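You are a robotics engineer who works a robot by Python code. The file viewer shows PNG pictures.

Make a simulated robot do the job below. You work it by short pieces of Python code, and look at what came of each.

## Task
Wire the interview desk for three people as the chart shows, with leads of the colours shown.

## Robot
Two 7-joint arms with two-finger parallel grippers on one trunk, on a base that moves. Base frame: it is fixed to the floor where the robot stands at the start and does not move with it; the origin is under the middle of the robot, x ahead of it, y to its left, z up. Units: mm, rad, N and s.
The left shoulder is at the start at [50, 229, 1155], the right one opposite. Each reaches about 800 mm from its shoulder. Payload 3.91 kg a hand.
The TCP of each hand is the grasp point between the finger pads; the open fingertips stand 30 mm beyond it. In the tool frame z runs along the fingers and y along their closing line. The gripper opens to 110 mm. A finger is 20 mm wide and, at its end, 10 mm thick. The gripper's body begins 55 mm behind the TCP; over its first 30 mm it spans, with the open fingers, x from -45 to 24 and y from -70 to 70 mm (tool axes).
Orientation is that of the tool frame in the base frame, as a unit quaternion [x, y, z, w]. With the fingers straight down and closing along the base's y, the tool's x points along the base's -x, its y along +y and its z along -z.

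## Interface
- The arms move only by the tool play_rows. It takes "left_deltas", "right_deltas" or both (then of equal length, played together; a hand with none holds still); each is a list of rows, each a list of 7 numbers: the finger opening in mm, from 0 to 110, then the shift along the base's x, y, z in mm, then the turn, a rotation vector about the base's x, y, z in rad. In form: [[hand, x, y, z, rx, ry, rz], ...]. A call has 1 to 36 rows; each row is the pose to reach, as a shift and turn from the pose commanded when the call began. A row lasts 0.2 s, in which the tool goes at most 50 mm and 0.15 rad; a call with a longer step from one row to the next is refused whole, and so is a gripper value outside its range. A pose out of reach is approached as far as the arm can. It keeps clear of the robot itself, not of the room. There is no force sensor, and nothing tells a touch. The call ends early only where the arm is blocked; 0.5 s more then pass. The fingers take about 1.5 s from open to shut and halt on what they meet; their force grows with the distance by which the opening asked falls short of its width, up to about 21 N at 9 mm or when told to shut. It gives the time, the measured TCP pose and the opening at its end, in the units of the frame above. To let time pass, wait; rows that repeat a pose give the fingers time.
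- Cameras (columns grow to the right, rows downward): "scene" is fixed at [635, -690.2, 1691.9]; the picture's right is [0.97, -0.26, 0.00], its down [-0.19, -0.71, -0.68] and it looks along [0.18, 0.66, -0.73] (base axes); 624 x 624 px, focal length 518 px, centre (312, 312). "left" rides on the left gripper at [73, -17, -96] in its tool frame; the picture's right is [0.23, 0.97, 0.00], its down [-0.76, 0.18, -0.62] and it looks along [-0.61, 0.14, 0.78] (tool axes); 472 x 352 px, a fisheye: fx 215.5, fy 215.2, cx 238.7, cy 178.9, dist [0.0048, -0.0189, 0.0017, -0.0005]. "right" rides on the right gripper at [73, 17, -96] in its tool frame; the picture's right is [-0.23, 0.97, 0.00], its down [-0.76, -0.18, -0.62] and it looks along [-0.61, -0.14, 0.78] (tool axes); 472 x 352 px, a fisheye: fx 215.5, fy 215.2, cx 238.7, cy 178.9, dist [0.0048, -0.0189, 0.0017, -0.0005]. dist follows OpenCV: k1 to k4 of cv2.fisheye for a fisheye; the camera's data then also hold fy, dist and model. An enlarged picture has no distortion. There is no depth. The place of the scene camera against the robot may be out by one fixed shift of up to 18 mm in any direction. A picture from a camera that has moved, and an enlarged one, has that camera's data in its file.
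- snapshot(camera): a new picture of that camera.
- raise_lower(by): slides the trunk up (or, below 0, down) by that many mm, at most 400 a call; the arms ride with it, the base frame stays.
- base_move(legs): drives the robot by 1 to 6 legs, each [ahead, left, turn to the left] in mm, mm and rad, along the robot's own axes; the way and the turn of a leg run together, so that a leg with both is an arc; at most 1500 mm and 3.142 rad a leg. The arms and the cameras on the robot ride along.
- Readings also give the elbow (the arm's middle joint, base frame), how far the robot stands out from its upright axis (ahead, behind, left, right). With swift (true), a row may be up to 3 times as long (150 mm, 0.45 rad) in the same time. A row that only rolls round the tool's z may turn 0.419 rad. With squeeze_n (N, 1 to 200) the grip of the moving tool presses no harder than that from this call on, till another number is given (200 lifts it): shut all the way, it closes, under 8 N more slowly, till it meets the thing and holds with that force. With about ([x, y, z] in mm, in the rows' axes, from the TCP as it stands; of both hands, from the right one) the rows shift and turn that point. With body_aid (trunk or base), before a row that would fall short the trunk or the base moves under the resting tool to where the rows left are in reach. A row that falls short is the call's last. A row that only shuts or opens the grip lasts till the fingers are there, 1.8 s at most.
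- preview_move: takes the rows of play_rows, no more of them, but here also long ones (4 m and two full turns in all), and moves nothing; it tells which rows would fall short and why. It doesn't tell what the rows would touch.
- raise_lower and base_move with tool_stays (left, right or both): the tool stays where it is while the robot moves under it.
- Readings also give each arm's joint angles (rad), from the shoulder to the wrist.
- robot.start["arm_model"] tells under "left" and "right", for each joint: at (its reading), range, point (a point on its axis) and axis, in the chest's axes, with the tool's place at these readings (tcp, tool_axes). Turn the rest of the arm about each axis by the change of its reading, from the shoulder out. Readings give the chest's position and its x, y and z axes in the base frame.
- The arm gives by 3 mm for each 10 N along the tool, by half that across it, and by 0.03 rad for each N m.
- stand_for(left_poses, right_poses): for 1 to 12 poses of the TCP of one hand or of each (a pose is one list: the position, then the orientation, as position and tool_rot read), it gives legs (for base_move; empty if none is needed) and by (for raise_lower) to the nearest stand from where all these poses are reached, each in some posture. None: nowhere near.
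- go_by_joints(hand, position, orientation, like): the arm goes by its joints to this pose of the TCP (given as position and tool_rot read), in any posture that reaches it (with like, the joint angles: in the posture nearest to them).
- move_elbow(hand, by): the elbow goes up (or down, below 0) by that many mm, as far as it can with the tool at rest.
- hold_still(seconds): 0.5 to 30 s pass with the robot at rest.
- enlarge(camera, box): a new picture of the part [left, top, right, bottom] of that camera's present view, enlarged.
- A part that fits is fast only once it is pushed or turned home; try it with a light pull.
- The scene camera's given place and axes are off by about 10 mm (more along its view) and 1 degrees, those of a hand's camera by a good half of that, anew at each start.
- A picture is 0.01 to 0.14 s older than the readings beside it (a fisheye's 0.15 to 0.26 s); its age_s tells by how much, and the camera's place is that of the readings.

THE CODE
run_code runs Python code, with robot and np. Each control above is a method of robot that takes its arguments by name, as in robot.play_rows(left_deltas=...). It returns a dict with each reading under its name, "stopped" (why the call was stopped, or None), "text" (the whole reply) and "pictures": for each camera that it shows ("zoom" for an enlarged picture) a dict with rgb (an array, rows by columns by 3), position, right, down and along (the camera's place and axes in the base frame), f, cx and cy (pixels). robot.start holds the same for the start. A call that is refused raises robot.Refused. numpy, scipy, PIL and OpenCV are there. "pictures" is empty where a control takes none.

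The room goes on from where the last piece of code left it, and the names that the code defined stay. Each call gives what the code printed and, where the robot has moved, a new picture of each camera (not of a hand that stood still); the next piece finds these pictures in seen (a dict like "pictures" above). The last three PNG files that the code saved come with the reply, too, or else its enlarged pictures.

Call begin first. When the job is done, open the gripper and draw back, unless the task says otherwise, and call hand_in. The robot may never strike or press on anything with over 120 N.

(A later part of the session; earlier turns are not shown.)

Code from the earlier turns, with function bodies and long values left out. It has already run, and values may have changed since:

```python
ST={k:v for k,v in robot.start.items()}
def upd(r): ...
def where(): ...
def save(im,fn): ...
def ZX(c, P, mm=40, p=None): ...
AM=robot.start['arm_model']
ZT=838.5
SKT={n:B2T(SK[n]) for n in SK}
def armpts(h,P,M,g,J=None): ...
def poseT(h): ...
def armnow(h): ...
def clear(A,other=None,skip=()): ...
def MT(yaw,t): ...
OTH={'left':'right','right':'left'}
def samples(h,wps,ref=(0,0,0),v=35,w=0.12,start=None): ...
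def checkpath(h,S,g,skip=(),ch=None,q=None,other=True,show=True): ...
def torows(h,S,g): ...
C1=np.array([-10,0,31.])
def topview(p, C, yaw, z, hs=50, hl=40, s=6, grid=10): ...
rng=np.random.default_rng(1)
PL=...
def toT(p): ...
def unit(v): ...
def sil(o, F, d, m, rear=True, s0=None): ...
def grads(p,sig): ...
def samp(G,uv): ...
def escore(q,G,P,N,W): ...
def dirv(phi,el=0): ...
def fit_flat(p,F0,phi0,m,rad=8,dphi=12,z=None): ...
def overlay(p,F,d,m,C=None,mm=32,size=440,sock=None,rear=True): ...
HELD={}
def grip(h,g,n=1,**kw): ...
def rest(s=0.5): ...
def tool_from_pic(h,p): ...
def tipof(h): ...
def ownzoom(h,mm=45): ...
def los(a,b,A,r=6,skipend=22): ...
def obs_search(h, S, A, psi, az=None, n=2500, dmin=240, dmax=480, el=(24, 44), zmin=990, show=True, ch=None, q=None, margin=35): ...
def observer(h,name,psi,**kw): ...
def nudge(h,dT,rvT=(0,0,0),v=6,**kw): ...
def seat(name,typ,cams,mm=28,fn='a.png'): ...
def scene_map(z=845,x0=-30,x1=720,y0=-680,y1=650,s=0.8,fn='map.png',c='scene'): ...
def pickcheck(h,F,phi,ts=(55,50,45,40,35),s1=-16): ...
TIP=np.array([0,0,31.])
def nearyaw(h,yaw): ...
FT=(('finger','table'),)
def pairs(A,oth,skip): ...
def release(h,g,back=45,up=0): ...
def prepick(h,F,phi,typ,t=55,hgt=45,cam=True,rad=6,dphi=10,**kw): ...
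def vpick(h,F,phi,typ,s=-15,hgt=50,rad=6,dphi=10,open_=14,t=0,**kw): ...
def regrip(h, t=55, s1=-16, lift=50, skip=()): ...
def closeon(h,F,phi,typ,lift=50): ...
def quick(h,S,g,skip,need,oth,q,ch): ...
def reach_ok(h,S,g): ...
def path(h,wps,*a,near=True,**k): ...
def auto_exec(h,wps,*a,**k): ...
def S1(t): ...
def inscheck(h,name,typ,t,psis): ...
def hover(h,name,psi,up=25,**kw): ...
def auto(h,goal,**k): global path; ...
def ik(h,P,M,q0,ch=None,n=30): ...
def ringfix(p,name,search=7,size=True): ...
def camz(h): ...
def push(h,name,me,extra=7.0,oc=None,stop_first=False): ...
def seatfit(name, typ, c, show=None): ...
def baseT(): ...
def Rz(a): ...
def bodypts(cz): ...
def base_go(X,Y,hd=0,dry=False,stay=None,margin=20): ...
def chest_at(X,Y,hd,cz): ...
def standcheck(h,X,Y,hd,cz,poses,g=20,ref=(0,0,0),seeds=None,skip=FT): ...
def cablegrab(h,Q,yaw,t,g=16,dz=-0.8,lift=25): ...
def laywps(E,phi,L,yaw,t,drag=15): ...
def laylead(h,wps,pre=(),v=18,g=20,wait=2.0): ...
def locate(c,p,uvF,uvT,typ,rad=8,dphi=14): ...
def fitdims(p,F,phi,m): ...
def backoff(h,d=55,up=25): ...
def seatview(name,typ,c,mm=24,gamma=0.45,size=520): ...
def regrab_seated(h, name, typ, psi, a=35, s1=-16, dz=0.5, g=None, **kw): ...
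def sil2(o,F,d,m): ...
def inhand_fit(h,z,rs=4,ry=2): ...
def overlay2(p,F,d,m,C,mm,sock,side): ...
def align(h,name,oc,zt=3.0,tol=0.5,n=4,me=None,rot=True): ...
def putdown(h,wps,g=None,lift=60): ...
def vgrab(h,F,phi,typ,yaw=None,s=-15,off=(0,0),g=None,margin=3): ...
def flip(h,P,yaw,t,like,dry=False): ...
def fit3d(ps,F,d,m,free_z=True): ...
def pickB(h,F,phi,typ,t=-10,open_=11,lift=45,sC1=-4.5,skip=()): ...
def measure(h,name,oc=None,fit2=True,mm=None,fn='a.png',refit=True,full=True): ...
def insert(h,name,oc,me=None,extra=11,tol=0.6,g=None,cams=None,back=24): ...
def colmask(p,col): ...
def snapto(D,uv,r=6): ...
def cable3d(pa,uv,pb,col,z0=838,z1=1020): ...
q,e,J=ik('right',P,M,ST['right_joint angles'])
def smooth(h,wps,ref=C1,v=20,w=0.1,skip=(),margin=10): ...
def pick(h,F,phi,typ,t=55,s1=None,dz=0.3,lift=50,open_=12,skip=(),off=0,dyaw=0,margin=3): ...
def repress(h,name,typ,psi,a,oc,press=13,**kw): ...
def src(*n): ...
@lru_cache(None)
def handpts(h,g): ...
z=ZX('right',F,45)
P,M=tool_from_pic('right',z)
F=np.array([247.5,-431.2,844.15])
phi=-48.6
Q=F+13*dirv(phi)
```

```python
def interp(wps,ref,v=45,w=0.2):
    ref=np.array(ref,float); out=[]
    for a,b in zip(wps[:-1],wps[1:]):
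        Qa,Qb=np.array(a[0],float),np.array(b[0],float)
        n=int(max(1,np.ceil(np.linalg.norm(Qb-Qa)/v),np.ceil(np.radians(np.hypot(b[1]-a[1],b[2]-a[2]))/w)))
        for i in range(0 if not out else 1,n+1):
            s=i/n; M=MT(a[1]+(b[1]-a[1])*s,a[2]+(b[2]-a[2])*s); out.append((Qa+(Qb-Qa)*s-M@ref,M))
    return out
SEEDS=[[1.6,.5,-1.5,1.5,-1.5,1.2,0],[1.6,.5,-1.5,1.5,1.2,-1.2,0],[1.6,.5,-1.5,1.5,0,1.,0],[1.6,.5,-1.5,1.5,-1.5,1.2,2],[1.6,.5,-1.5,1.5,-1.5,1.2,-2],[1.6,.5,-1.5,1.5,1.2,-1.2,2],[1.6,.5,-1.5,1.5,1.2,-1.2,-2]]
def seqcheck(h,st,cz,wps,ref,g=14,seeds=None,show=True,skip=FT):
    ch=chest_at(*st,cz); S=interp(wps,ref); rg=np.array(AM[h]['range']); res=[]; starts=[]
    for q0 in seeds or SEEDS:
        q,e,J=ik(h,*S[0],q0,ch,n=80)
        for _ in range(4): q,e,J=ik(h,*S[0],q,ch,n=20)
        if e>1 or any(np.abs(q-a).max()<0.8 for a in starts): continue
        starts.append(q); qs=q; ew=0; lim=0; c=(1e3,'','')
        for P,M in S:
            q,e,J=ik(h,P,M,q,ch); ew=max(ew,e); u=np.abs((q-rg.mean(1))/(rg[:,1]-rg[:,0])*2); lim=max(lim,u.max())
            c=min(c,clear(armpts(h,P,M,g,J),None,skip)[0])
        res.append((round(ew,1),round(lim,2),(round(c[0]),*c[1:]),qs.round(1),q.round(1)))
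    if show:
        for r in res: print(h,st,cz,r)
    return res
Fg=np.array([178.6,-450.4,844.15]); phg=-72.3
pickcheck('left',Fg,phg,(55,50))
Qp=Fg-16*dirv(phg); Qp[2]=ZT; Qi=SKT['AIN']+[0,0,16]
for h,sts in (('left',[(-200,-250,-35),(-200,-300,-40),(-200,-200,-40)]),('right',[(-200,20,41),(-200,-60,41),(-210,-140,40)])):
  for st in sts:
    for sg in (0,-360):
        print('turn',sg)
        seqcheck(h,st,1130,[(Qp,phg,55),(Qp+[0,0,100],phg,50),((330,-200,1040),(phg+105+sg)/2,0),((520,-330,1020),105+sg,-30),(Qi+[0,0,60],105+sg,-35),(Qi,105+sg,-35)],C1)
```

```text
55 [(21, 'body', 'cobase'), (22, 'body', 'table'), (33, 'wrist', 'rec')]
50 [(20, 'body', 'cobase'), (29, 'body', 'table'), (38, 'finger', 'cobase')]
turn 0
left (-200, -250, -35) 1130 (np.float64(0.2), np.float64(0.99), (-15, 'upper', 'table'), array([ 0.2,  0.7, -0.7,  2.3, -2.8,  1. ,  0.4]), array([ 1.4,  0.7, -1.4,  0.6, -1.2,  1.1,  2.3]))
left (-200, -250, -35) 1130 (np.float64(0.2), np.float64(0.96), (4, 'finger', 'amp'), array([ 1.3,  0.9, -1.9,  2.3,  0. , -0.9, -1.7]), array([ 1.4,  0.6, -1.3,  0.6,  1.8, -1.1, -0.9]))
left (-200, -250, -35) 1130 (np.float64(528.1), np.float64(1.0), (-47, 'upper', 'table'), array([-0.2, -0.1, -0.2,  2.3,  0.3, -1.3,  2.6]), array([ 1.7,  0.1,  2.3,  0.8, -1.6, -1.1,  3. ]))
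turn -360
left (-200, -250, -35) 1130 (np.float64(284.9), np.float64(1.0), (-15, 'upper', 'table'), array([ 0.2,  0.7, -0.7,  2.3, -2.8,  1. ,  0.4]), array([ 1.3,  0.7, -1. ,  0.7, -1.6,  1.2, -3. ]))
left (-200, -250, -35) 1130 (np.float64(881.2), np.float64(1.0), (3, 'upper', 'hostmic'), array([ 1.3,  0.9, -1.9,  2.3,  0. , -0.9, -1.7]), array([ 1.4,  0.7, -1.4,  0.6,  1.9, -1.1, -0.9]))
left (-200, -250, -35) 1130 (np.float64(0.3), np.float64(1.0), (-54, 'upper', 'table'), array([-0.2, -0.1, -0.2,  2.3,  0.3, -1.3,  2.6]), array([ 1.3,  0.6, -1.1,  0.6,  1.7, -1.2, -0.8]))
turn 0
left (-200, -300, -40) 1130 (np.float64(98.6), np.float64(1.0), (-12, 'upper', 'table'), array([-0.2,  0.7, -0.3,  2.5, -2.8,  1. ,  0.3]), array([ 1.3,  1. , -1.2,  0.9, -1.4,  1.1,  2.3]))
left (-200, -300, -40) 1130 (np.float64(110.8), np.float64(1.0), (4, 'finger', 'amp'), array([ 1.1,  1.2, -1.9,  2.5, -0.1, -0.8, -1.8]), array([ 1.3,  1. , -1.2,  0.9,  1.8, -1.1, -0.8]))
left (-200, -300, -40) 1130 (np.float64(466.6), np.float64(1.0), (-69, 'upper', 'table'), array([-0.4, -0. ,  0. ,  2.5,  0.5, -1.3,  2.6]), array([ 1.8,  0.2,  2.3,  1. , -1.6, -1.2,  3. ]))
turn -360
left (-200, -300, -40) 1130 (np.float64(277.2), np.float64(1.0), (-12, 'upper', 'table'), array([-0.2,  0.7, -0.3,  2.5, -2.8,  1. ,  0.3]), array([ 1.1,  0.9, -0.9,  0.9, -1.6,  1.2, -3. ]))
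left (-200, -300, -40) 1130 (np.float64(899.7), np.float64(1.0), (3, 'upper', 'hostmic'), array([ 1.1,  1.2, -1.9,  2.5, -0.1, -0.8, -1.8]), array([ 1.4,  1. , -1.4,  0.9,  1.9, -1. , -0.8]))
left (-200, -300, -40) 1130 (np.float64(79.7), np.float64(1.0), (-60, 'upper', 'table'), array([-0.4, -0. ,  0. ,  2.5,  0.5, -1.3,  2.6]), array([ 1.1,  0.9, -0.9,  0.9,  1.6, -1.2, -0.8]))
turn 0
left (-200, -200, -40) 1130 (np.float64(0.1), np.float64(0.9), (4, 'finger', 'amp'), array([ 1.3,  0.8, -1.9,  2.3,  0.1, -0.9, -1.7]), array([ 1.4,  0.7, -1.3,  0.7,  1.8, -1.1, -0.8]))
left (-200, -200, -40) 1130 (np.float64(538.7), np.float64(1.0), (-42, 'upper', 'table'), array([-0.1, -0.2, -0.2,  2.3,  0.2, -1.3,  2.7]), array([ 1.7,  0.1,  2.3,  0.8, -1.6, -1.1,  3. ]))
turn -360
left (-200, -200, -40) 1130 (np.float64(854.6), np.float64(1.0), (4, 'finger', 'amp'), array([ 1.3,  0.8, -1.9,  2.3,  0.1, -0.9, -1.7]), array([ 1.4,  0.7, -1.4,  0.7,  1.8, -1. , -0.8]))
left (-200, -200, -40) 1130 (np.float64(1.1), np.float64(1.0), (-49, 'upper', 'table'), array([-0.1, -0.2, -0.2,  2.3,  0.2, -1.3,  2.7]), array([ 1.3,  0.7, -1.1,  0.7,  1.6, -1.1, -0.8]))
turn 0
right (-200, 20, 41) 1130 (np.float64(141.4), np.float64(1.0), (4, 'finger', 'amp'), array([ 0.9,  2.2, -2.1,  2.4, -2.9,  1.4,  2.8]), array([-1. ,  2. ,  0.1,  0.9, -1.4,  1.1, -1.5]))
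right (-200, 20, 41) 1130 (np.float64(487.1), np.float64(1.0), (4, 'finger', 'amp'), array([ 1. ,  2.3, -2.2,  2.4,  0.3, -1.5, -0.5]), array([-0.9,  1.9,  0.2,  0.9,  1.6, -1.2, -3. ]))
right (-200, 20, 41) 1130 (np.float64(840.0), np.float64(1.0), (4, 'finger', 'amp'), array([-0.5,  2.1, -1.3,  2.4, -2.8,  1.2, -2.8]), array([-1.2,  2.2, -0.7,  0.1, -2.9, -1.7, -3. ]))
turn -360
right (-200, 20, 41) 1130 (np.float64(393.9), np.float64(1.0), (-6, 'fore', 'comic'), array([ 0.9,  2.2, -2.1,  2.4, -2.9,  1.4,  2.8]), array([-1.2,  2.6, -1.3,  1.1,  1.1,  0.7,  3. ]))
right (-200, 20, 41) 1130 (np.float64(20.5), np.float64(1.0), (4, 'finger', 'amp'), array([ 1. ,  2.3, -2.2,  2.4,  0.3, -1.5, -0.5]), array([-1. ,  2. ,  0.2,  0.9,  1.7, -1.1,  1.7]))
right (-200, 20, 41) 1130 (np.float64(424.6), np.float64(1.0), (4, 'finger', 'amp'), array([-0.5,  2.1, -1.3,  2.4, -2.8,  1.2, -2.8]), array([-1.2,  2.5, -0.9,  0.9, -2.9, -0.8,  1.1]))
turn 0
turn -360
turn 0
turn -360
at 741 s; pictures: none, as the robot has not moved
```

```python
print(seqcheck('left',baseT(),1250,[(Qp+[0,0,60],phg,52),(Qp,phg,52),(Qp+[0,0,130],phg,50),((250,-200,1040),phg,20),((300,-150,1040),20,0),((320,-150,1040),100,-20)],C1))
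auto('right',((20,-590,1060),-20,10),g=30,pre=[((150,-500,1010),-60,0)],margin=25)
where()
```

```text
left (np.float64(-258.65336529653774), np.float64(-159.66532692095612), np.float64(0.11459155902616475)) 1250 (np.float64(0.2), np.float64(0.85), (21, 'body', 'cobase'), array([ 1.1, -0.1, -1.6,  1.2, -2.3,  0.5,  0.3]), array([ 1.6,  0.3, -1.7,  1.2, -1.3,  1.2,  2.6]))
left (np.float64(-258.65336529653774), np.float64(-159.66532692095612), np.float64(0.11459155902616475)) 1250 (np.float64(0.4), np.float64(1.0), (21, 'body', 'cobase'), array([ 1.5, -0.3, -2.2,  1.2,  0.4, -0.2, -1.7]), array([ 1.7,  0.3, -1.8,  1.2, -1.2,  1.1,  2.5]))
left (np.float64(-258.65336529653774), np.float64(-159.66532692095612), np.float64(0.11459155902616475)) 1250 (np.float64(491.0), np.float64(1.0), (21, 'body', 'cobase'), array([ 0.5, -0.3, -0.9,  1.2,  0.5, -0.9,  2.7]), array([ 2.1, -0.4,  2.5,  1.4, -1.8, -1.1,  3. ]))
[(np.float64(0.2), np.float64(0.85), (21, 'body', 'cobase'), array([ 1.1, -0.1, -1.6,  1.2, -2.3,  0.5,  0.3]), array([ 1.6,  0.3, -1.7,  1.2, -1.3,  1.2,  2.6])), (np.float64(0.4), np.float64(1.0), (21, 'body', 'cobase'), array([ 1.5, -0.3, -2.2,  1.2,  0.4, -0.2, -1.7]), array([ 1.7,  0.3, -1.8,  1.2, -1.2,  1.1,  2.5])), (np.float64(491.0), np.float64(1.0), (21, 'body', 'cobase'), array([ 0.5, -0.3, -0.9,  1.2,  0.5, -0.9,  2.7]), array([ 2.1, -0.4,  2.5,  1.4, -1.8, -1.1,  3. ]))]
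[(('upper', 'wallR'), 91), ('ik j[7] mid', 47), ('ik j[6, 7] mid', 7), ('ik j[6] mid', 2), (('cam', 'wallR'), 2)]
Traceback (most recent call last):
  File "code128", line 2, in <module>
    auto('right',((20,-590,1060),-20,10),g=30,pre=[((150,-500,1010),-60,0)],margin=25)
    ~~~~^^^^^^^^^^^^^^^^^^^^^^^^^^^^^^^^^^^^^^^^^^^^^^^^^^^^^^^^^^^^^^^^^^^^^^^^^^^^^^
  File "code37", line 54, in auto
    raise Exception('no plan (%.0f s)'%(time.time()-T0))
Exception: no plan (34 s)
at 741 s; pictures: none, as the robot has not moved
```

```python
where()
path('right',[((170,-480,1040),-50,5)],g=30,v=25)
r=upd(robot.move_elbow(hand='right',by=-70)); where()
```

```text
left T [ 200.9  -37.4 1151.3] z [ 0.   -0.5  -0.86] x [ 0.   -0.86  0.5 ] g 30.5 elb [  10.  285. 1274.] q [ 1.67  0.83 -1.5   1.77 -1.16  1.28 -0.65]
right T [ 168.5 -466.9  929.8] z [ 0.  0. -1.] x [ 0.34 -0.94 -0.  ] g 34.1 elb [ -91. -615. 1077.] q [ 0.53  0.86 -0.61  1.8  -2.15  1.74  1.8 ]
base T [-259. -160.] hd 0.1 chest z 1251.4 t 740.6
right rows 5 ik 0.3 [] q [ 1.1  1.1 -1.   1.9 -1.8  1.7  1.6]
left T [ 200.9  -37.3 1151.4] z [ 0.   -0.5  -0.86] x [ 0.   -0.86  0.5 ] g 30.5 elb [   9.  284. 1271.] q [ 1.67  0.83 -1.5   1.77 -1.16  1.28 -0.65]
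right T [ 168.7 -479.1 1042.3] z [ 0.05 -0.07 -1.  ] x [ 0.64 -0.76  0.08] g 30.0 elb [ -65. -627. 1115.] q [ 0.74  0.92 -0.55  1.93 -2.03  1.99  1.52]
base T [-259. -160.] hd 0.1 chest z 1249.0 t 743.0
at 743 s; pictures: scene, right
```

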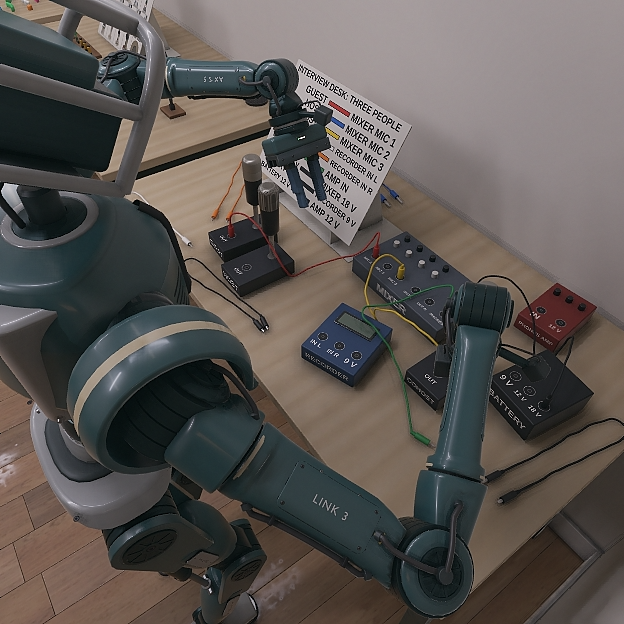

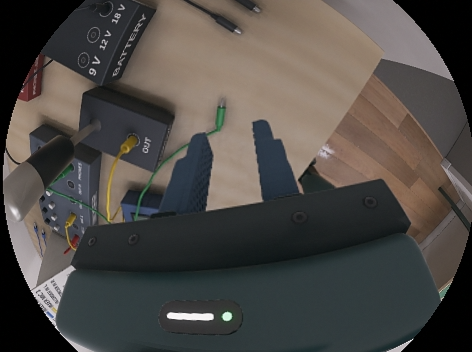

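```python
path('right',[((230,-540,1100),-25,45),((260,-590,1160),-12,80)],g=30,v=30)
r=upd(robot.move_elbow(hand='right',by=-80)); where()
Fg,phg=prepick('left',Fg,phg,'mini',t=52,hgt=50)
where()
```

```text
right rows 13 ik 44.7 [(29, 'upper', 'wallR', 11), (31, 'fore', 'wallR', 11)] q [ 0.1  0.8  0.2  2.1 -2.9  0.9  0.6]
left T [ 200.7  -37.5 1151.4] z [ 0.   -0.5  -0.86] x [ 0.   -0.86  0.5 ] g 30.5 elb [   9.  286. 1272.] q [ 1.67  0.83 -1.5   1.77 -1.16  1.28 -0.65]
right T [ 262.4 -591.1 1156.9] z [ 0.96 -0.2  -0.17] x [ 0.17 -0.03  0.99] g 30.0 elb [-123. -506.  974.] q [ 0.24  0.35  0.39  2.1  -2.8   1.03 -0.  ]
base T [-259. -160.] hd 0.1 chest z 1249.6 t 748.0
plan [([174, -437, 888], -72, 52)]
left rows 14 ik 0.1 [] q [ 1.  -0.1 -1.6  1.2 -2.3  0.5  0.3]
plug [ 180.8 -452.3  844.2] -72.8 1.12
52 [(17, 'body', 'cobase'), (26, 'body', 'table'), (36, 'finger', 'cobase')]
left T [ 167.3 -419.1  915. ] z [ 0.24 -0.75 -0.61] x [ 0.19 -0.58  0.79] g 33.7 elb [  56.   11. 1103.] q [ 1.08 -0.14 -1.7   1.19 -2.27  0.46  0.33]
right T [ 262.5 -590.8 1156.9] z [ 0.96 -0.2  -0.17] x [ 0.17 -0.03  0.99] g 30.0 elb [-123. -505.  978.] q [ 0.24  0.36  0.39  2.1  -2.8   1.03  0.  ]
base T [-259. -160.] hd 0.1 chest z 1249.7 t 751.8
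at 752 s; pictures: scene, right, left, a.png
```

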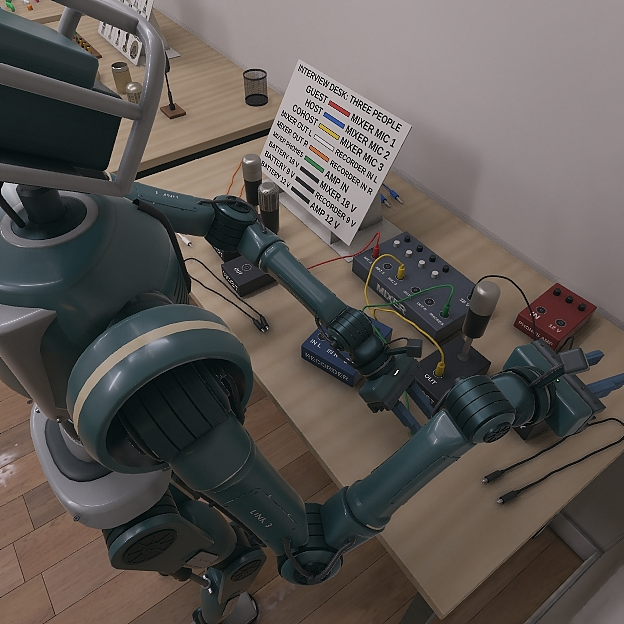

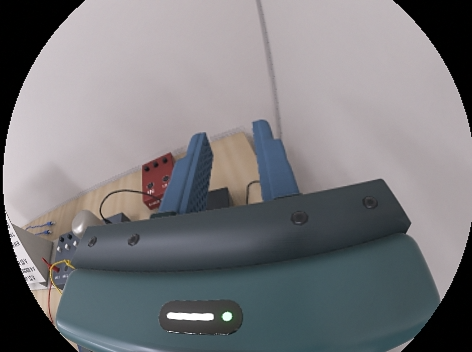

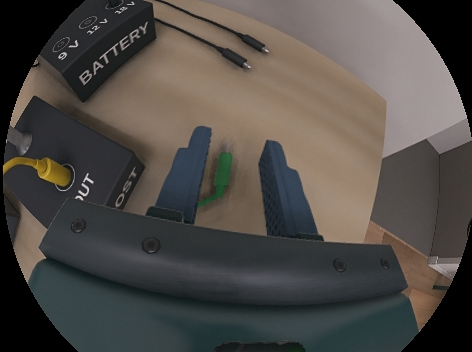

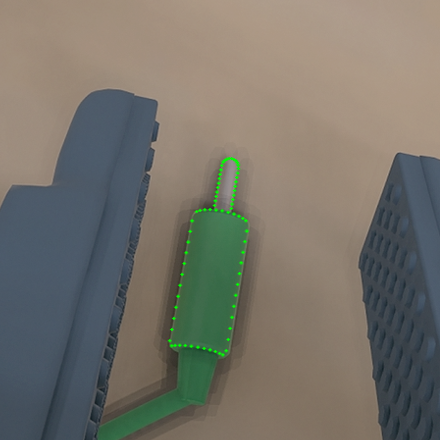

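```python
pick('left',Fg,phg,'mini',t=52,lift=60); where()
```

```text
left rows 4 ik 0.0 [(21, 'body', 'cobase', 3)] q [ 1.  -0.2 -1.7  1.1 -2.2  0.4  0.1]
  now [(21, 'body', 'cobase'), (39, 'finger', 'cobase')]
correct [-1.  -0.9] score 1.07
fit [ 181.7 -453.8  844.2] -68.6 0.92
width 10.9 10.8 refit ([-0.12, -0.37, -0.26], 1.21) F [ 3.5 -0.6 41.3] d [ 0.61 -0.01  0.79]
left T [ 172.5 -420.3  925.7] z [ 0.24 -0.75 -0.62] x [ 0.18 -0.59  0.79] g 10.8 elb [  61.    7. 1116.] q [ 1.12 -0.14 -1.7   1.18 -2.2   0.46  0.28]
right T [ 262.1 -591.6 1156.6] z [ 0.96 -0.2  -0.17] x [ 0.17 -0.03  0.99] g 30.0 elb [-127. -505.  976.] q [ 0.24  0.35  0.39  2.1  -2.8   1.03  0.  ]
base T [-259. -160.] hd 0.1 chest z 1249.9 t 758.2
at 758 s; pictures: scene, left, b.png
```

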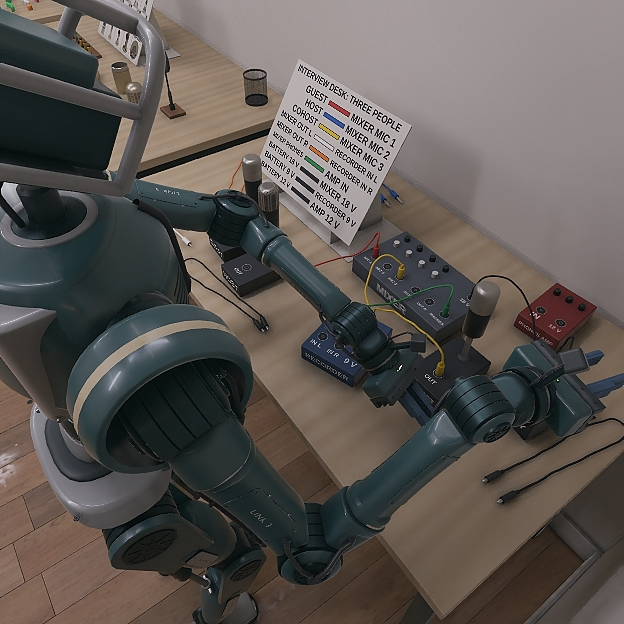

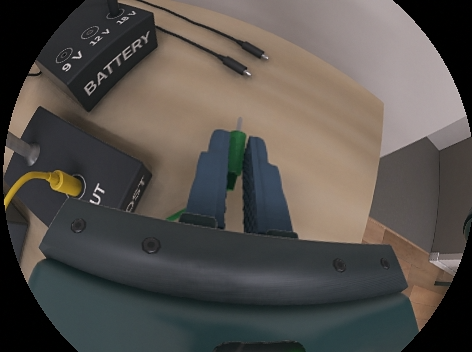

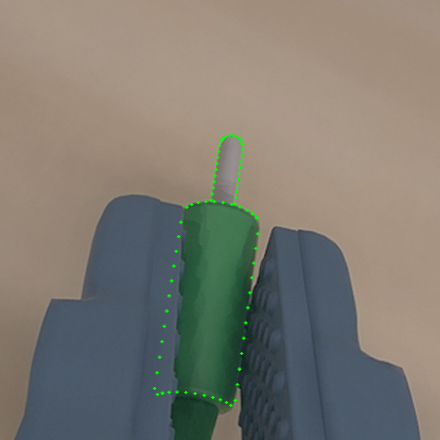

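```python
wps=[((180,-380,1020),-72,45),((240,-250,1090),-50,20),((280,-200,1110),20,0),((310,-200,1110),100,-30)]
ws,ikw,q=checkpath('left',samples('left',wps,C1),11)
path('left',wps,ref=C1,v=28,w=0.11,margin=15); rest(1); where()
```

```text
left rows 34 ik 0.1 [] q [ 1.7  0.3 -1.7  1.2 -1.1  1.1  2.6]
left rows 38 ik 0.1 [] q [ 1.7  0.3 -1.7  1.2 -1.1  1.1  2.6]
left T [ 306.6 -177.8 1131.6] z [ 0.08 -0.49 -0.87] x [-0.15  0.85 -0.5 ] g 10.9 elb [  92.  134. 1253.] q [ 1.56  0.27 -1.4   1.18 -1.39  1.27  2.62]
right T [ 262.1 -591.6 1156.6] z [ 0.96 -0.21 -0.17] x [ 0.17 -0.03  0.99] g 30.0 elb [-127. -505.  976.] q [ 0.23  0.35  0.39  2.1  -2.8   1.03  0.  ]
base T [-259. -160.] hd 0.1 chest z 1251.2 t 767.8
at 768 s; pictures: scene, left
```

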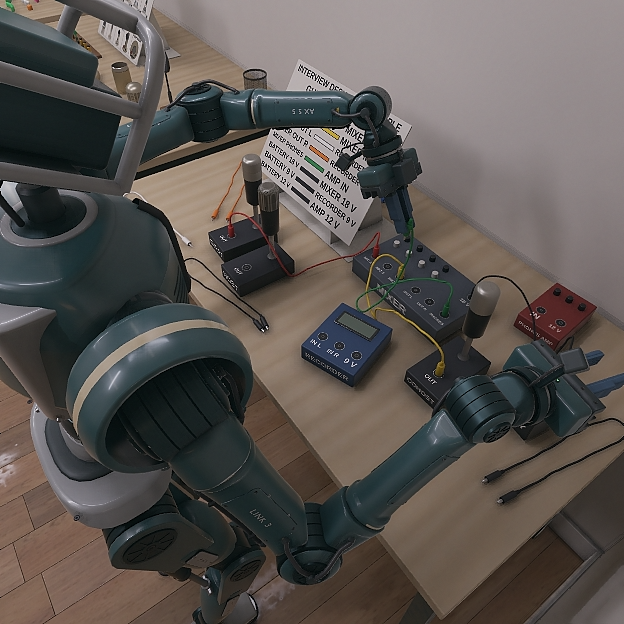

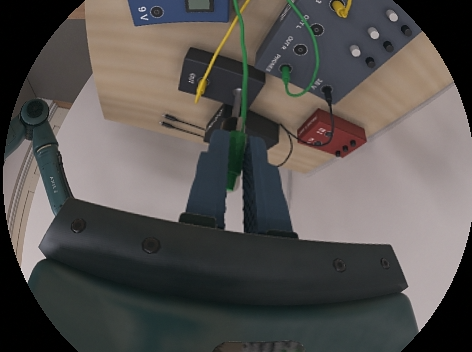

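```python
path('right',[((190,-450,1170),10,80),((140,-330,1180),25,80)],g=30,v=30); where()
base_go(-205,-225,-38,dry=True,stay='left')
ch=chest_at(-205,-225,-38,1250); q,e,J=ik('left',*poseT('left'),ST['left_joint angles'],ch,n=80); print(q.round(2),e,J[3])
seqcheck('left',(-205,-225,-38),1150,[((310,-200,1110),100,-30),((560,-200,1110),100,-35),(SKT['AIN']+[0,0,80],105,-38),(SKT['AIN']+[0,0,10],105,-38)],C1,seeds=[ST['left_joint angles']])
```

```text
right rows 11 ik 103.7 [] q [ 0.   0.4  0.   2.5 -2.6  1.2  0.1]
Traceback (most recent call last):
  File "code133", line 1, in <module>
    path('right',[((190,-450,1170),10,80),((140,-330,1180),25,80)],g=30,v=30); where()
    ~~~~^^^^^^^^^^^^^^^^^^^^^^^^^^^^^^^^^^^^^^^^^^^^^^^^^^^^^^^^^^^^^^^^^^^^^
  File "code40", line 9, in path
    return _path(h,out,*a,**k)
  File "code22", line 110, in path
    if not t.startswith('every row is in reach'): raise Exception('preview: '+t)
                                                  ^^^^^^^^^^^^^^^^^^^^^^^^^^^^^^
Exception: preview: right hand would fall short: row 8, 9, 10, 11 (row 8: joint 4 at its end (1 is at the shoulder); short by 24.0 mm and 0.035 rad; the last pose is in reach with the trunk moved by -200.0 mm; with body_aid the robot looks for a place from which the rows are in reach)
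at 768 s; pictures: scene
```

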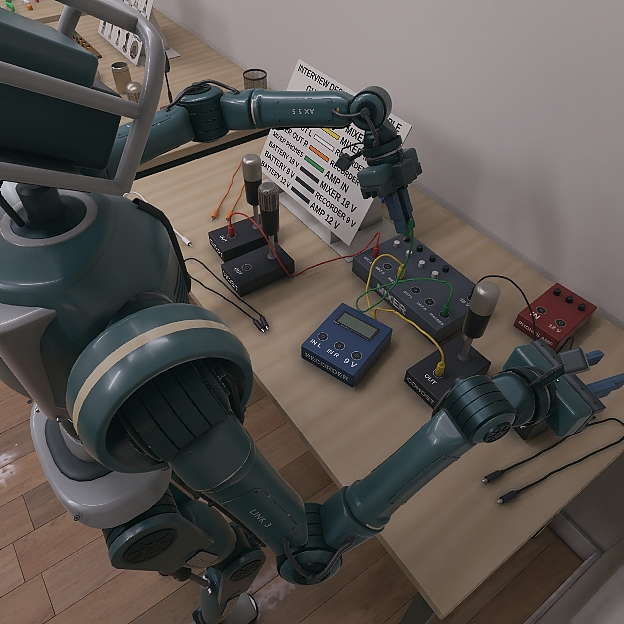

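```python
def base_both(X,Y,hd,dry=False,stay='both'):
    x0,y0,h0=baseT(); cz=ST['chest position'][2]; n=int(np.hypot(X-x0,Y-y0)/25+abs(hd-h0)/4)+1; ok=True
    for h in('left','right'):
        q=ST[h+'_joint angles']; P,M=poseT(h); ew=0; c=(1e3,)
        for s in np.linspace(0,1,n+1):
            q,e,J=ik(h,P,M,q,chest_at(x0+s*(X-x0),y0+s*(Y-y0),h0+s*(hd-h0),cz)); ew=max(ew,e); A=armpts(h,P,M,ST[h+'_grip_width'],J); c=min(c,clear({k:A[k] for k in('fore','upper')},None)[0])
        print(h,round(ew,1),q.round(2),c,J[3].round(0)); ok&=(ew<2 and c[0]>25)
    w=(1e3,)
    for s in np.linspace(0,1,n+1):
        b=bodypts(cz); w=min(w,clear({'trunk':np.c_[np.array([x0+s*(X-x0),y0+s*(Y-y0),0])+b[:,:3]@Rz(h0+s*(hd-h0)).T,b[:,3]]})[0])
    print(w); ok&=w[0]>20
    if dry: return ok
    if not ok: raise Exception('not ok')
    m=1 if abs(hd-h0)<4 else int(np.ceil(abs(hd-h0)/12)); legs=[]
    for i in range(m):
        a=h0+(hd-h0)*(i+0.5)/m; d=Rz(-a)@np.array([X-x0,Y-y0,0])/m; legs.append([float(d[0]),float(d[1]),float(np.radians(hd-h0)/m)])
    r=upd(robot.base_move(legs=legs,tool_stays=stay)); print('base',np.round(baseT(),1))
    if r['stopped']: print(r['text']); raise Exception('base stopped')
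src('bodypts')
for st in [(-205,-225,-38),(-205,-260,-35),(-210,-300,-30)]:
    print(st,base_both(*st,dry=True))
    for cz in(1250,1180,1130):
        seqcheck('left',st,cz,[((310,-200,1110),100,-30),((560,-200,1110),100,-35),(SKT['AIN']+[0,0,80],105,-38),(SKT['AIN']+[0,0,10],105,-38)],C1,seeds=[ST['left_joint angles']])
```

```text
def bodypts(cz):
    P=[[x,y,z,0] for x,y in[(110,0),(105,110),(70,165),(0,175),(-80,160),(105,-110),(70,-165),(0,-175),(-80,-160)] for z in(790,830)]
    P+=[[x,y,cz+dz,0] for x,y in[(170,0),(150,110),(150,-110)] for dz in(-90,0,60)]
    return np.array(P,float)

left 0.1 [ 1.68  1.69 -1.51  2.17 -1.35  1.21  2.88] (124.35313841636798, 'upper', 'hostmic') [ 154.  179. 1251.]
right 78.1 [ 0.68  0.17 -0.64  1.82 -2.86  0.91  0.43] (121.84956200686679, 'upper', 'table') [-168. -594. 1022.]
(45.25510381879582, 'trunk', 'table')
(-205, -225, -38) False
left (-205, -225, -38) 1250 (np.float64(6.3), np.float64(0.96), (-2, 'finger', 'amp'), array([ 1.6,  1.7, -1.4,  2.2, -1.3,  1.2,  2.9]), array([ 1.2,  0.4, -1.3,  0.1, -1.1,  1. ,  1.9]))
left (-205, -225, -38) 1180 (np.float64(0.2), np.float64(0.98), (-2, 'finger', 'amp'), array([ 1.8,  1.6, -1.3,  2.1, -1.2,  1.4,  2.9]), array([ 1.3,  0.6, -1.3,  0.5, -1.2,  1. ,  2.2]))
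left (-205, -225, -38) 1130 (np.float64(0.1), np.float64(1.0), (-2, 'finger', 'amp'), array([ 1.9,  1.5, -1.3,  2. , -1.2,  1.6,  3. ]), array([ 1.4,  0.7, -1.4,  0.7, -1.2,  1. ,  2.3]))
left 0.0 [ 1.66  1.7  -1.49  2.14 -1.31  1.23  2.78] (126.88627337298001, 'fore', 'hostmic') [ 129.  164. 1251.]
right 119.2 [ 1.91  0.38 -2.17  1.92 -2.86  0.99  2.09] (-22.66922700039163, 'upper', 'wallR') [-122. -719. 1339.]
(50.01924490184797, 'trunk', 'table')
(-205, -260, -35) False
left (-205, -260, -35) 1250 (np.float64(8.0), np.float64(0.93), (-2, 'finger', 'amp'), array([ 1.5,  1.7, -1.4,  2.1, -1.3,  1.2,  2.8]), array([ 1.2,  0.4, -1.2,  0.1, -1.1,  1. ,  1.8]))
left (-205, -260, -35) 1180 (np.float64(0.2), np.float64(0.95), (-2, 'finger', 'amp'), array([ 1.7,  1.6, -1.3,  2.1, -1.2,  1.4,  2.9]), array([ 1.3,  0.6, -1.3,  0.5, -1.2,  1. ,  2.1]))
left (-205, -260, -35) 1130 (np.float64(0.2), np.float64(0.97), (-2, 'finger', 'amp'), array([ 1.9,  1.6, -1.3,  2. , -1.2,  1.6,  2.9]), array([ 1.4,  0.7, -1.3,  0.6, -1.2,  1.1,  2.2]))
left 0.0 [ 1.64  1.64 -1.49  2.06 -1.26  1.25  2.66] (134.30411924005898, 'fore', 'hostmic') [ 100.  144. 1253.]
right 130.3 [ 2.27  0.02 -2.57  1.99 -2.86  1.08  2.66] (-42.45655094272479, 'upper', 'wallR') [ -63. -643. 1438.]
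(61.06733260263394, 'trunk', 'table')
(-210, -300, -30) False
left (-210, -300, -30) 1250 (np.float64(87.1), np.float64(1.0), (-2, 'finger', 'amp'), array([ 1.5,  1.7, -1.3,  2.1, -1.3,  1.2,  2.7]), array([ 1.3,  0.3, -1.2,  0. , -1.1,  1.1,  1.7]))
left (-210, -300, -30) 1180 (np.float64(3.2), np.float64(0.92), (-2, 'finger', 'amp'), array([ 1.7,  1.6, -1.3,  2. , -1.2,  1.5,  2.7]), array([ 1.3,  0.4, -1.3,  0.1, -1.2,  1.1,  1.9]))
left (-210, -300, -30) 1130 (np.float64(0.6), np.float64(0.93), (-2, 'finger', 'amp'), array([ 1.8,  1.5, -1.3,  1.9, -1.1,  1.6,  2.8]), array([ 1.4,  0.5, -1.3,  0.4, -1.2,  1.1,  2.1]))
at 768 s; pictures: none, as the robot has not moved
```

```python
def parksearch(h,st,cz1,lo,hi,yaws,ts,n=150,g=30,avoid=None):
    x0,y0,h0=baseT(); cz=ST['chest position'][2]; rg=np.array(AM[h]['range']); out=[]; oth=armnow(OTH[h])
    chs=[chest_at(x0+s*(st[0]-x0),y0+s*(st[1]-y0),h0+s*(st[2]-h0),cz) for s in np.linspace(0,1,5)]+[chest_at(*st,cz+s*(cz1-cz)) for s in(.5,1)]
    for k in range(n):
        P=rng.uniform(lo,hi); yaw=rng.uniform(*yaws); t=rng.uniform(*ts); M=MT(yaw,t); q=ST[h+'_joint angles']; lim=0; c=1e3; ok=True
        if clear(armpts(h,P,M,g),oth)[0][0]<45: continue
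        for ch in chs:
            q,e,J=ik(h,P,M,q,ch,n=50)
            if e>1: ok=False;break
            lim=max(lim,np.abs((q-rg.mean(1))/(rg[:,1]-rg[:,0])*2).max()); c=min(c,clear(armpts(h,P,M,g,J))[0][0])
        if ok and c>45: out.append((lim-0.001*min(c,100),P.round(0),round(yaw),round(t),round(c),q.round(1),J[3].round(0)))
    out.sort(key=lambda x:x[0])
    for x in out[:6]: print(x)
    return out
o=parksearch('right',(-205,-235,-37),1130,(60,-640,980),(260,-520,1150),(-30,60),(0,70))
```

```text
(np.float64(0.5486541191656557), array([ 166., -520., 1000.]), 42, 66, 59, array([ 0.7,  0.4, -0.6,  1.9, -1.7,  1.1, -0.5]), array([-220., -666.,  925.]))
(np.float64(0.5555401966853706), array([ 241., -524.,  983.]), 41, 62, 73, array([ 0.9,  0.3, -0.7,  1.6, -1.8,  1.1, -0.6]), array([-159., -652.,  945.]))
(np.float64(0.5833323541517923), array([ 195., -552.,  985.]), 41, 57, 51, array([ 0.8,  0.4, -0.6,  1.7, -1.7,  1.2, -0.5]), array([-191., -674.,  949.]))
(np.float64(0.6281531717618245), array([ 243., -523., 1148.]), 38, 63, 51, array([ 1.2,  0.2, -0.6,  1.6, -1.7,  1.3, -0.3]), array([-111., -674., 1036.]))
(np.float64(0.6435785502771638), array([ 252., -564., 1052.]), 40, 49, 49, array([ 1.2,  0.3, -0.8,  1.4, -1.7,  1.4, -0.5]), array([-118., -676., 1028.]))
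(np.float64(0.6876020811374198), array([ 230., -542., 1057.]), 27, 55, 54, array([ 1. ,  0.3, -0.7,  1.7, -2. ,  1.3, -0.1]), array([-143., -671.,  985.]))
at 768 s; pictures: none, as the robot has not moved
```

```python
path('right',[((230,-535,1080),38,62)],g=70,v=30)
path('left',[((380,-190,1150),85,-30)],ref=C1,v=25)
base_both(-205,-235,-37); where()
```

```text
right rows 8 ik 0.1 [] q [ 0.1  0.8  0.3  1.8 -1.7  1.2 -0.7]
left rows 4 ik 15.4 [] q [ 1.7 -0.2 -1.4  0.1 -1.2  1.6  1.8]
Traceback (most recent call last):
  File "code136", line 2, in <module>
    path('left',[((380,-190,1150),85,-30)],ref=C1,v=25)
    ~~~~^^^^^^^^^^^^^^^^^^^^^^^^^^^^^^^^^^^^^^^^^^^^^^^
  File "code40", line 9, in path
    return _path(h,out,*a,**k)
  File "code22", line 110, in path
    if not t.startswith('every row is in reach'): raise Exception('preview: '+t)
                                                  ^^^^^^^^^^^^^^^^^^^^^^^^^^^^^^
Exception: preview: left hand would fall short: row 4 (row 4: the arm is stretched; short by 12.0 mm and 0.035 rad; no clear posture reaches the last pose from here; it does with the base 100.0 mm ahead and 0.0 to the left; it does with the tool turned by [0.122, -0.436, 0.262] rad about the base axes; with body_aid the robot looks for a place from which the rows are in reach)
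at 770 s; pictures: scene, right
```

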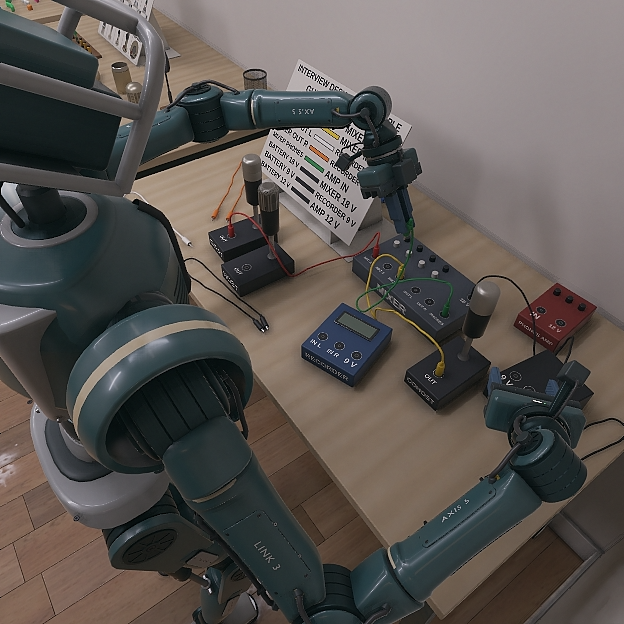

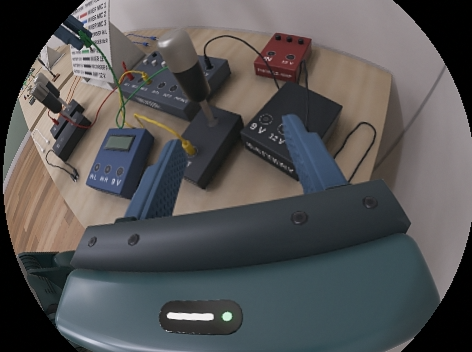

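```python
path('left',[((330,-190,1140),80,-25)],ref=C1,v=25)
base_both(-205,-235,-37); where()
```

```text
left rows 3 ik 0.3 [] q [ 1.7  0.1 -1.4  0.7 -1.2  1.5  2.1]
left 0.2 [ 1.8   1.54 -1.52  1.91 -1.19  1.49  2.46] (120.2772198808978, 'upper', 'hostmic') [ 182.  148. 1258.]
right 0.1 [ 0.82  0.36 -0.73  1.62 -1.78  1.05 -0.56] (64.29209162021812, 'upper', 'wallR') [-181. -661. 1060.]
(46.79603547660156, 'trunk', 'table')
base [-212.1 -235.7  -37.1]
left T [ 334.7 -170.6 1164.8] z [-0.07 -0.42 -0.91] x [ 0.15  0.89 -0.42] g 10.8 elb [ 181.  147. 1256.] q [ 1.53  1.53 -1.25  1.89 -1.19  1.5   2.45]
right T [ 230.  -534.9 1082.1] z [ 0.7   0.54 -0.47] x [0.38 0.29 0.88] g 70.1 elb [-162. -606. 1026.] q [ 0.7   0.16 -0.47  1.6  -1.98  1.27 -0.64]
base T [-212. -236.] hd -37.1 chest z 1250.6 t 778.4
at 778 s; pictures: scene, left
```

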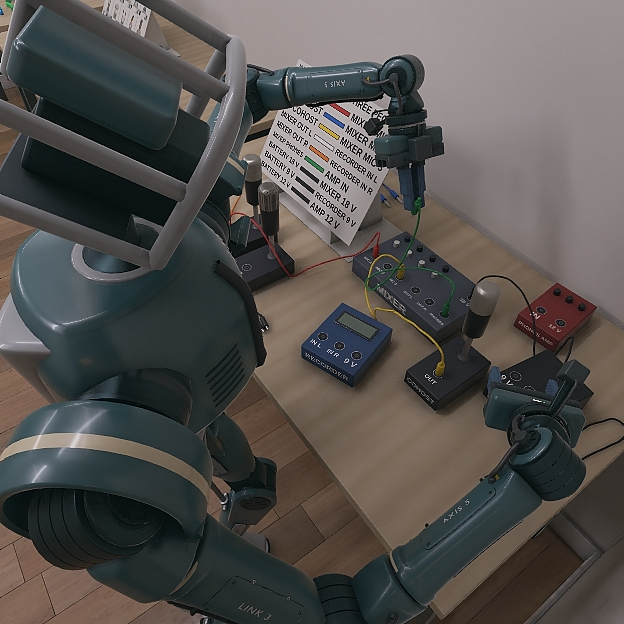

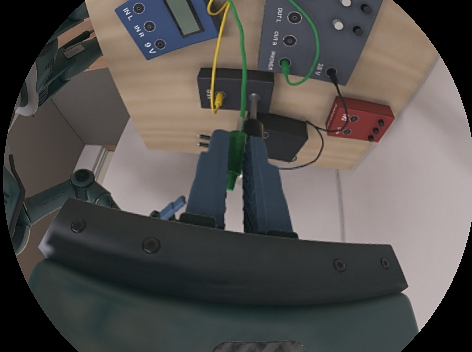

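```python
path('left',[((380,-210,1250),90,-35)],ref=C1,v=20); rest(1)
save(ZX('scene',np.array([400,-190,1000.]),260)['rgb'],'a.png')
```

```text
left rows 7 ik 0.0 [] q [ 1.7  1.4 -1.2  1.6 -1.1  1.6  2.6]
at 782 s; pictures: scene, left, a.png
```

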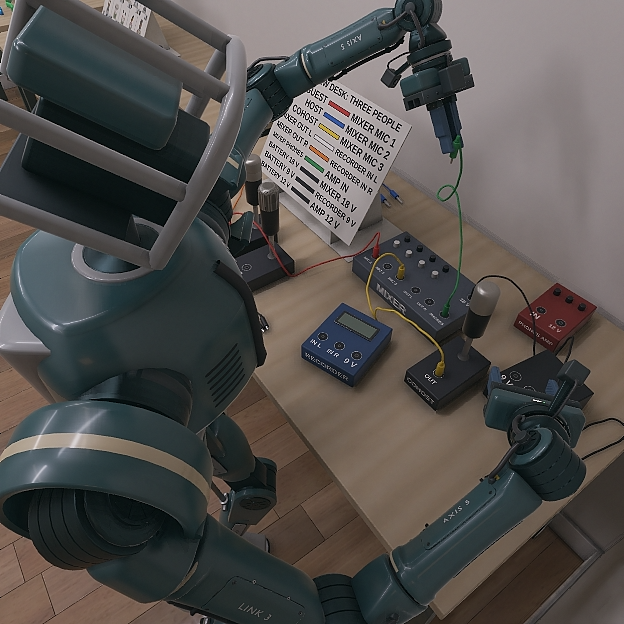

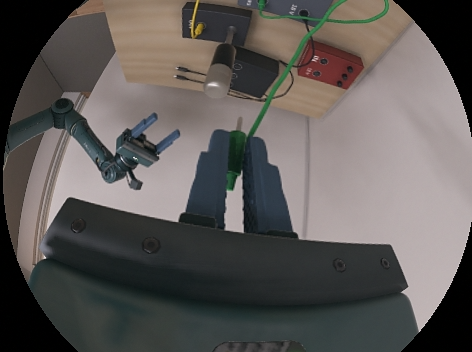

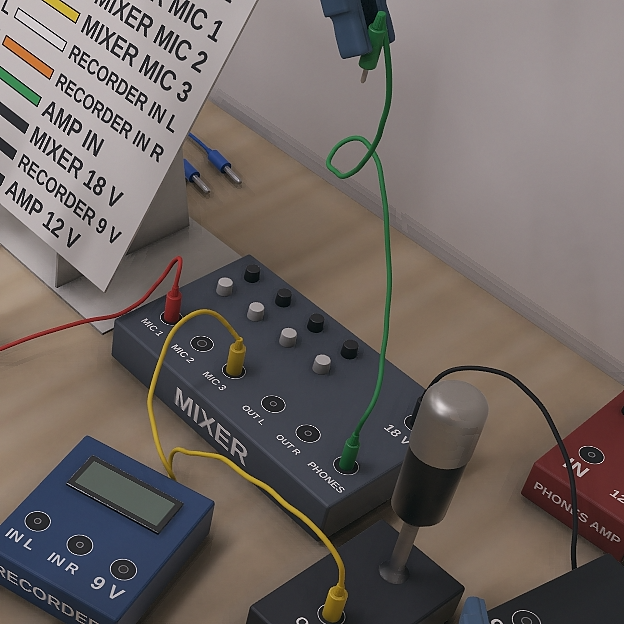

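```python
def trunk_to(cz,stay='both'):
    x,y,hd=baseT(); c0=ST['chest position'][2]
    for h in('left','right'):
        if stay in('both',h):
            q=ST[h+'_joint angles']; P,M=poseT(h); ew=0; c=(1e3,)
            for s in np.linspace(0,1,6):
                q,e,J=ik(h,P,M,q,chest_at(x,y,hd,c0+s*(cz-c0))); ew=max(ew,e); A=armpts(h,P,M,ST[h+'_grip_width'],J); c=min(c,clear({k:A[k] for k in('fore','upper')},None)[0])
            print(h,round(ew,1),q.round(2),c)
            if ew>2 or c[0]<25: raise Exception('trunk check')
    r=upd(robot.raise_lower(by=float(cz-c0),**({'tool_stays':stay} if stay else {})))
    if r['stopped']: print(r['text'])
path('left',[((500,-220,1200),95,-35)],ref=C1,v=20)
trunk_to(1130)
seqcheck('left',baseT(),1130,[((500,-220,1200),95,-35),((585,-230,1120),110,-35),((590,-240,990),115,-35),(SKT['AIN']+[0,0,80],110,-38),(SKT['AIN']+[0,0,10],110,-38)],C1,seeds=[ST['left_joint angles']])
where()
```

```text
left rows 7 ik 0.0 [] q [ 1.7  1.2 -1.3  1.2 -1.2  1.5  2.3]
left 0.1 [ 2.01  0.97 -1.39  0.81 -1.25  1.76  2.32] (100.13383809875185, 'upper', 'hostmic')
right 0.2 [ 1.05  0.29 -0.65  1.61 -1.77  1.24 -0.37] (53.64606572356456, 'upper', 'wallR')
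left (np.float64(-212.0920400253651), np.float64(-235.701456418663), np.float64(-37.12766512447734)) 1130 (np.float64(0.2), np.float64(0.88), (-2, 'finger', 'amp'), array([ 2. ,  1. , -1.4,  0.8, -1.3,  1.8,  2.3]), array([ 1.4,  0.7, -1.4,  0.7, -1.2,  1. ,  2.4]))
left T [ 498.9 -194.6 1220.3] z [ 0.05 -0.58 -0.82] x [-0.07  0.81 -0.58] g 10.8 elb [ 258.    6. 1208.] q [ 1.92  0.96 -1.19  0.83 -1.37  1.81  2.34]
right T [ 229.8 -534.8 1082.3] z [ 0.7   0.54 -0.47] x [0.38 0.29 0.88] g 70.1 elb [-118. -630.  965.] q [ 0.94  0.13 -0.44  1.62 -1.94  1.43 -0.42]
base T [-212. -236.] hd -37.1 chest z 1132.8 t 786.8
at 787 s; pictures: scene, left
```

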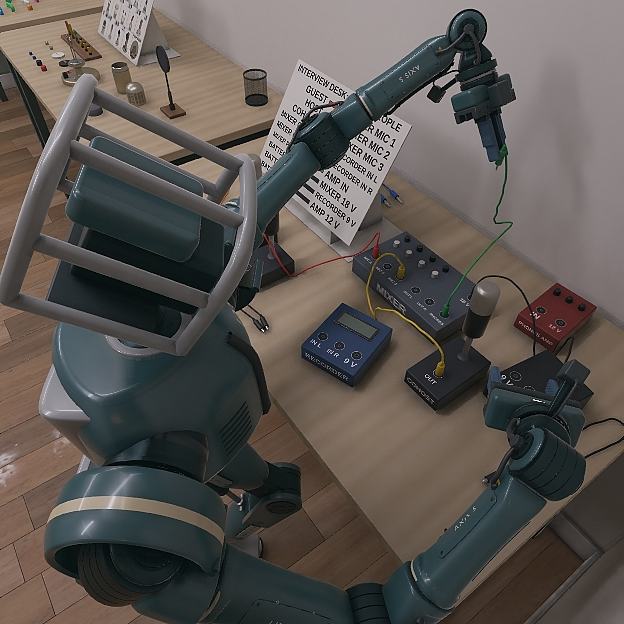

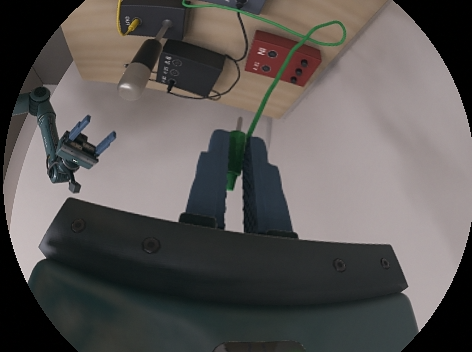

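```python
path('left',[((585,-220,1120),110,-35),((595,-235,1010),115,-35)],ref=C1,v=18); rest(1)
save(ZX('scene',np.array([520,-280,920.]),200)['rgb'],'a.png')
```

```text
left rows 14 ik 0.1 [] q [ 1.6  1.  -1.4  0.9 -1.3  1.2  2.5]
at 791 s; pictures: scene, left, a.png
```

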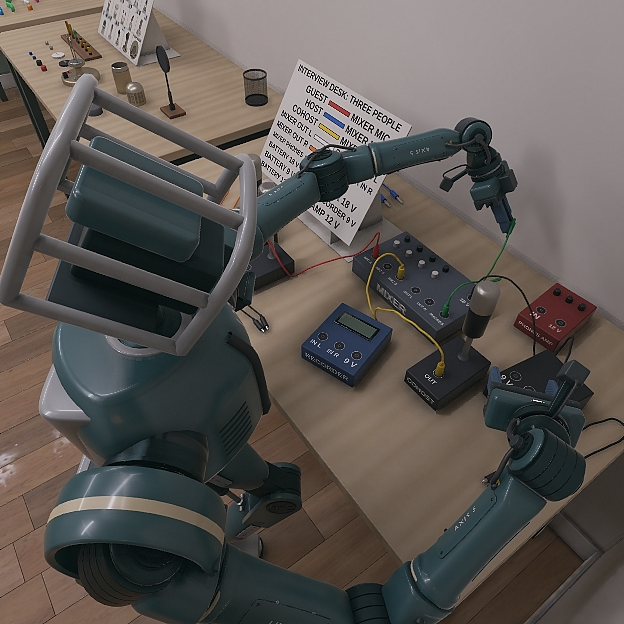

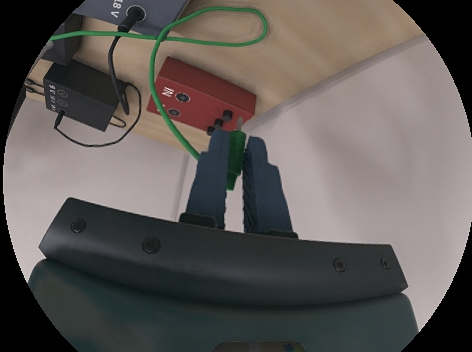

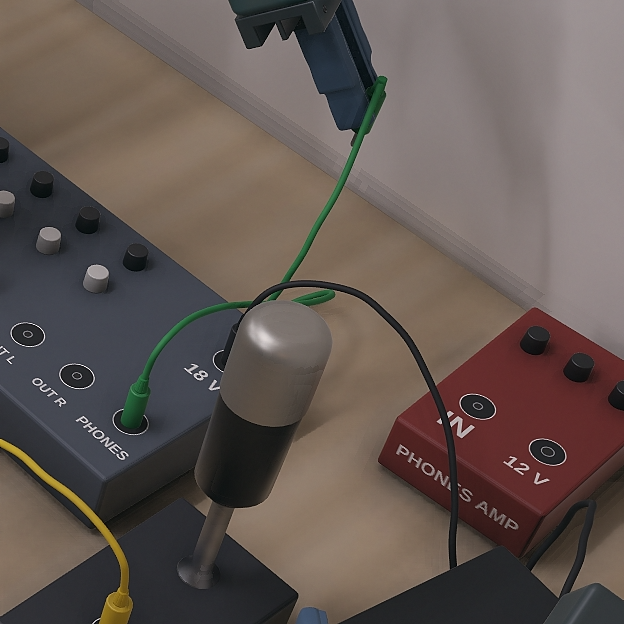

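```python
hover('left','AIN',112,up=35,pre=[((590,-330,985),112,-37)],v=20)
H=HELD['left']; a=np.degrees(np.arctan2(H['d'][0],H['d'][2]))
path('left',[(SKT['AIN']+[0,0,13],112,-a)],ref=tipof('left'),v=10); rest(1)
me=measure('left','AIN','scene')
save(ZX('right',SKT['AIN']+[0,0,20],60)['rgb'],'b.png')
```

```text
plan [([590, -330, 985], -248, -37), ([578, -371, 917], -248, -38)]
left rows 11 ik 0.0 [] q [ 1.4  0.8 -1.3  0.8 -1.4  1.   2.5]
left rows 3 ik 0.0 [(31, 'finger', 'amp', 2)] q [ 1.4  0.7 -1.3  0.8 -1.4  1.   2.5]
own ([0.08, -0.02, 0.06], 1.03) ring (90, 10.34) e [-1.6  4.4 12.4] | side [ 0.6 -0.3  0.3] sc 0.87 ring 65 e [-1.4  4.  12.1] axis [-0.  -0.3]
at 796 s; pictures: scene, left, a.png, b.png
```

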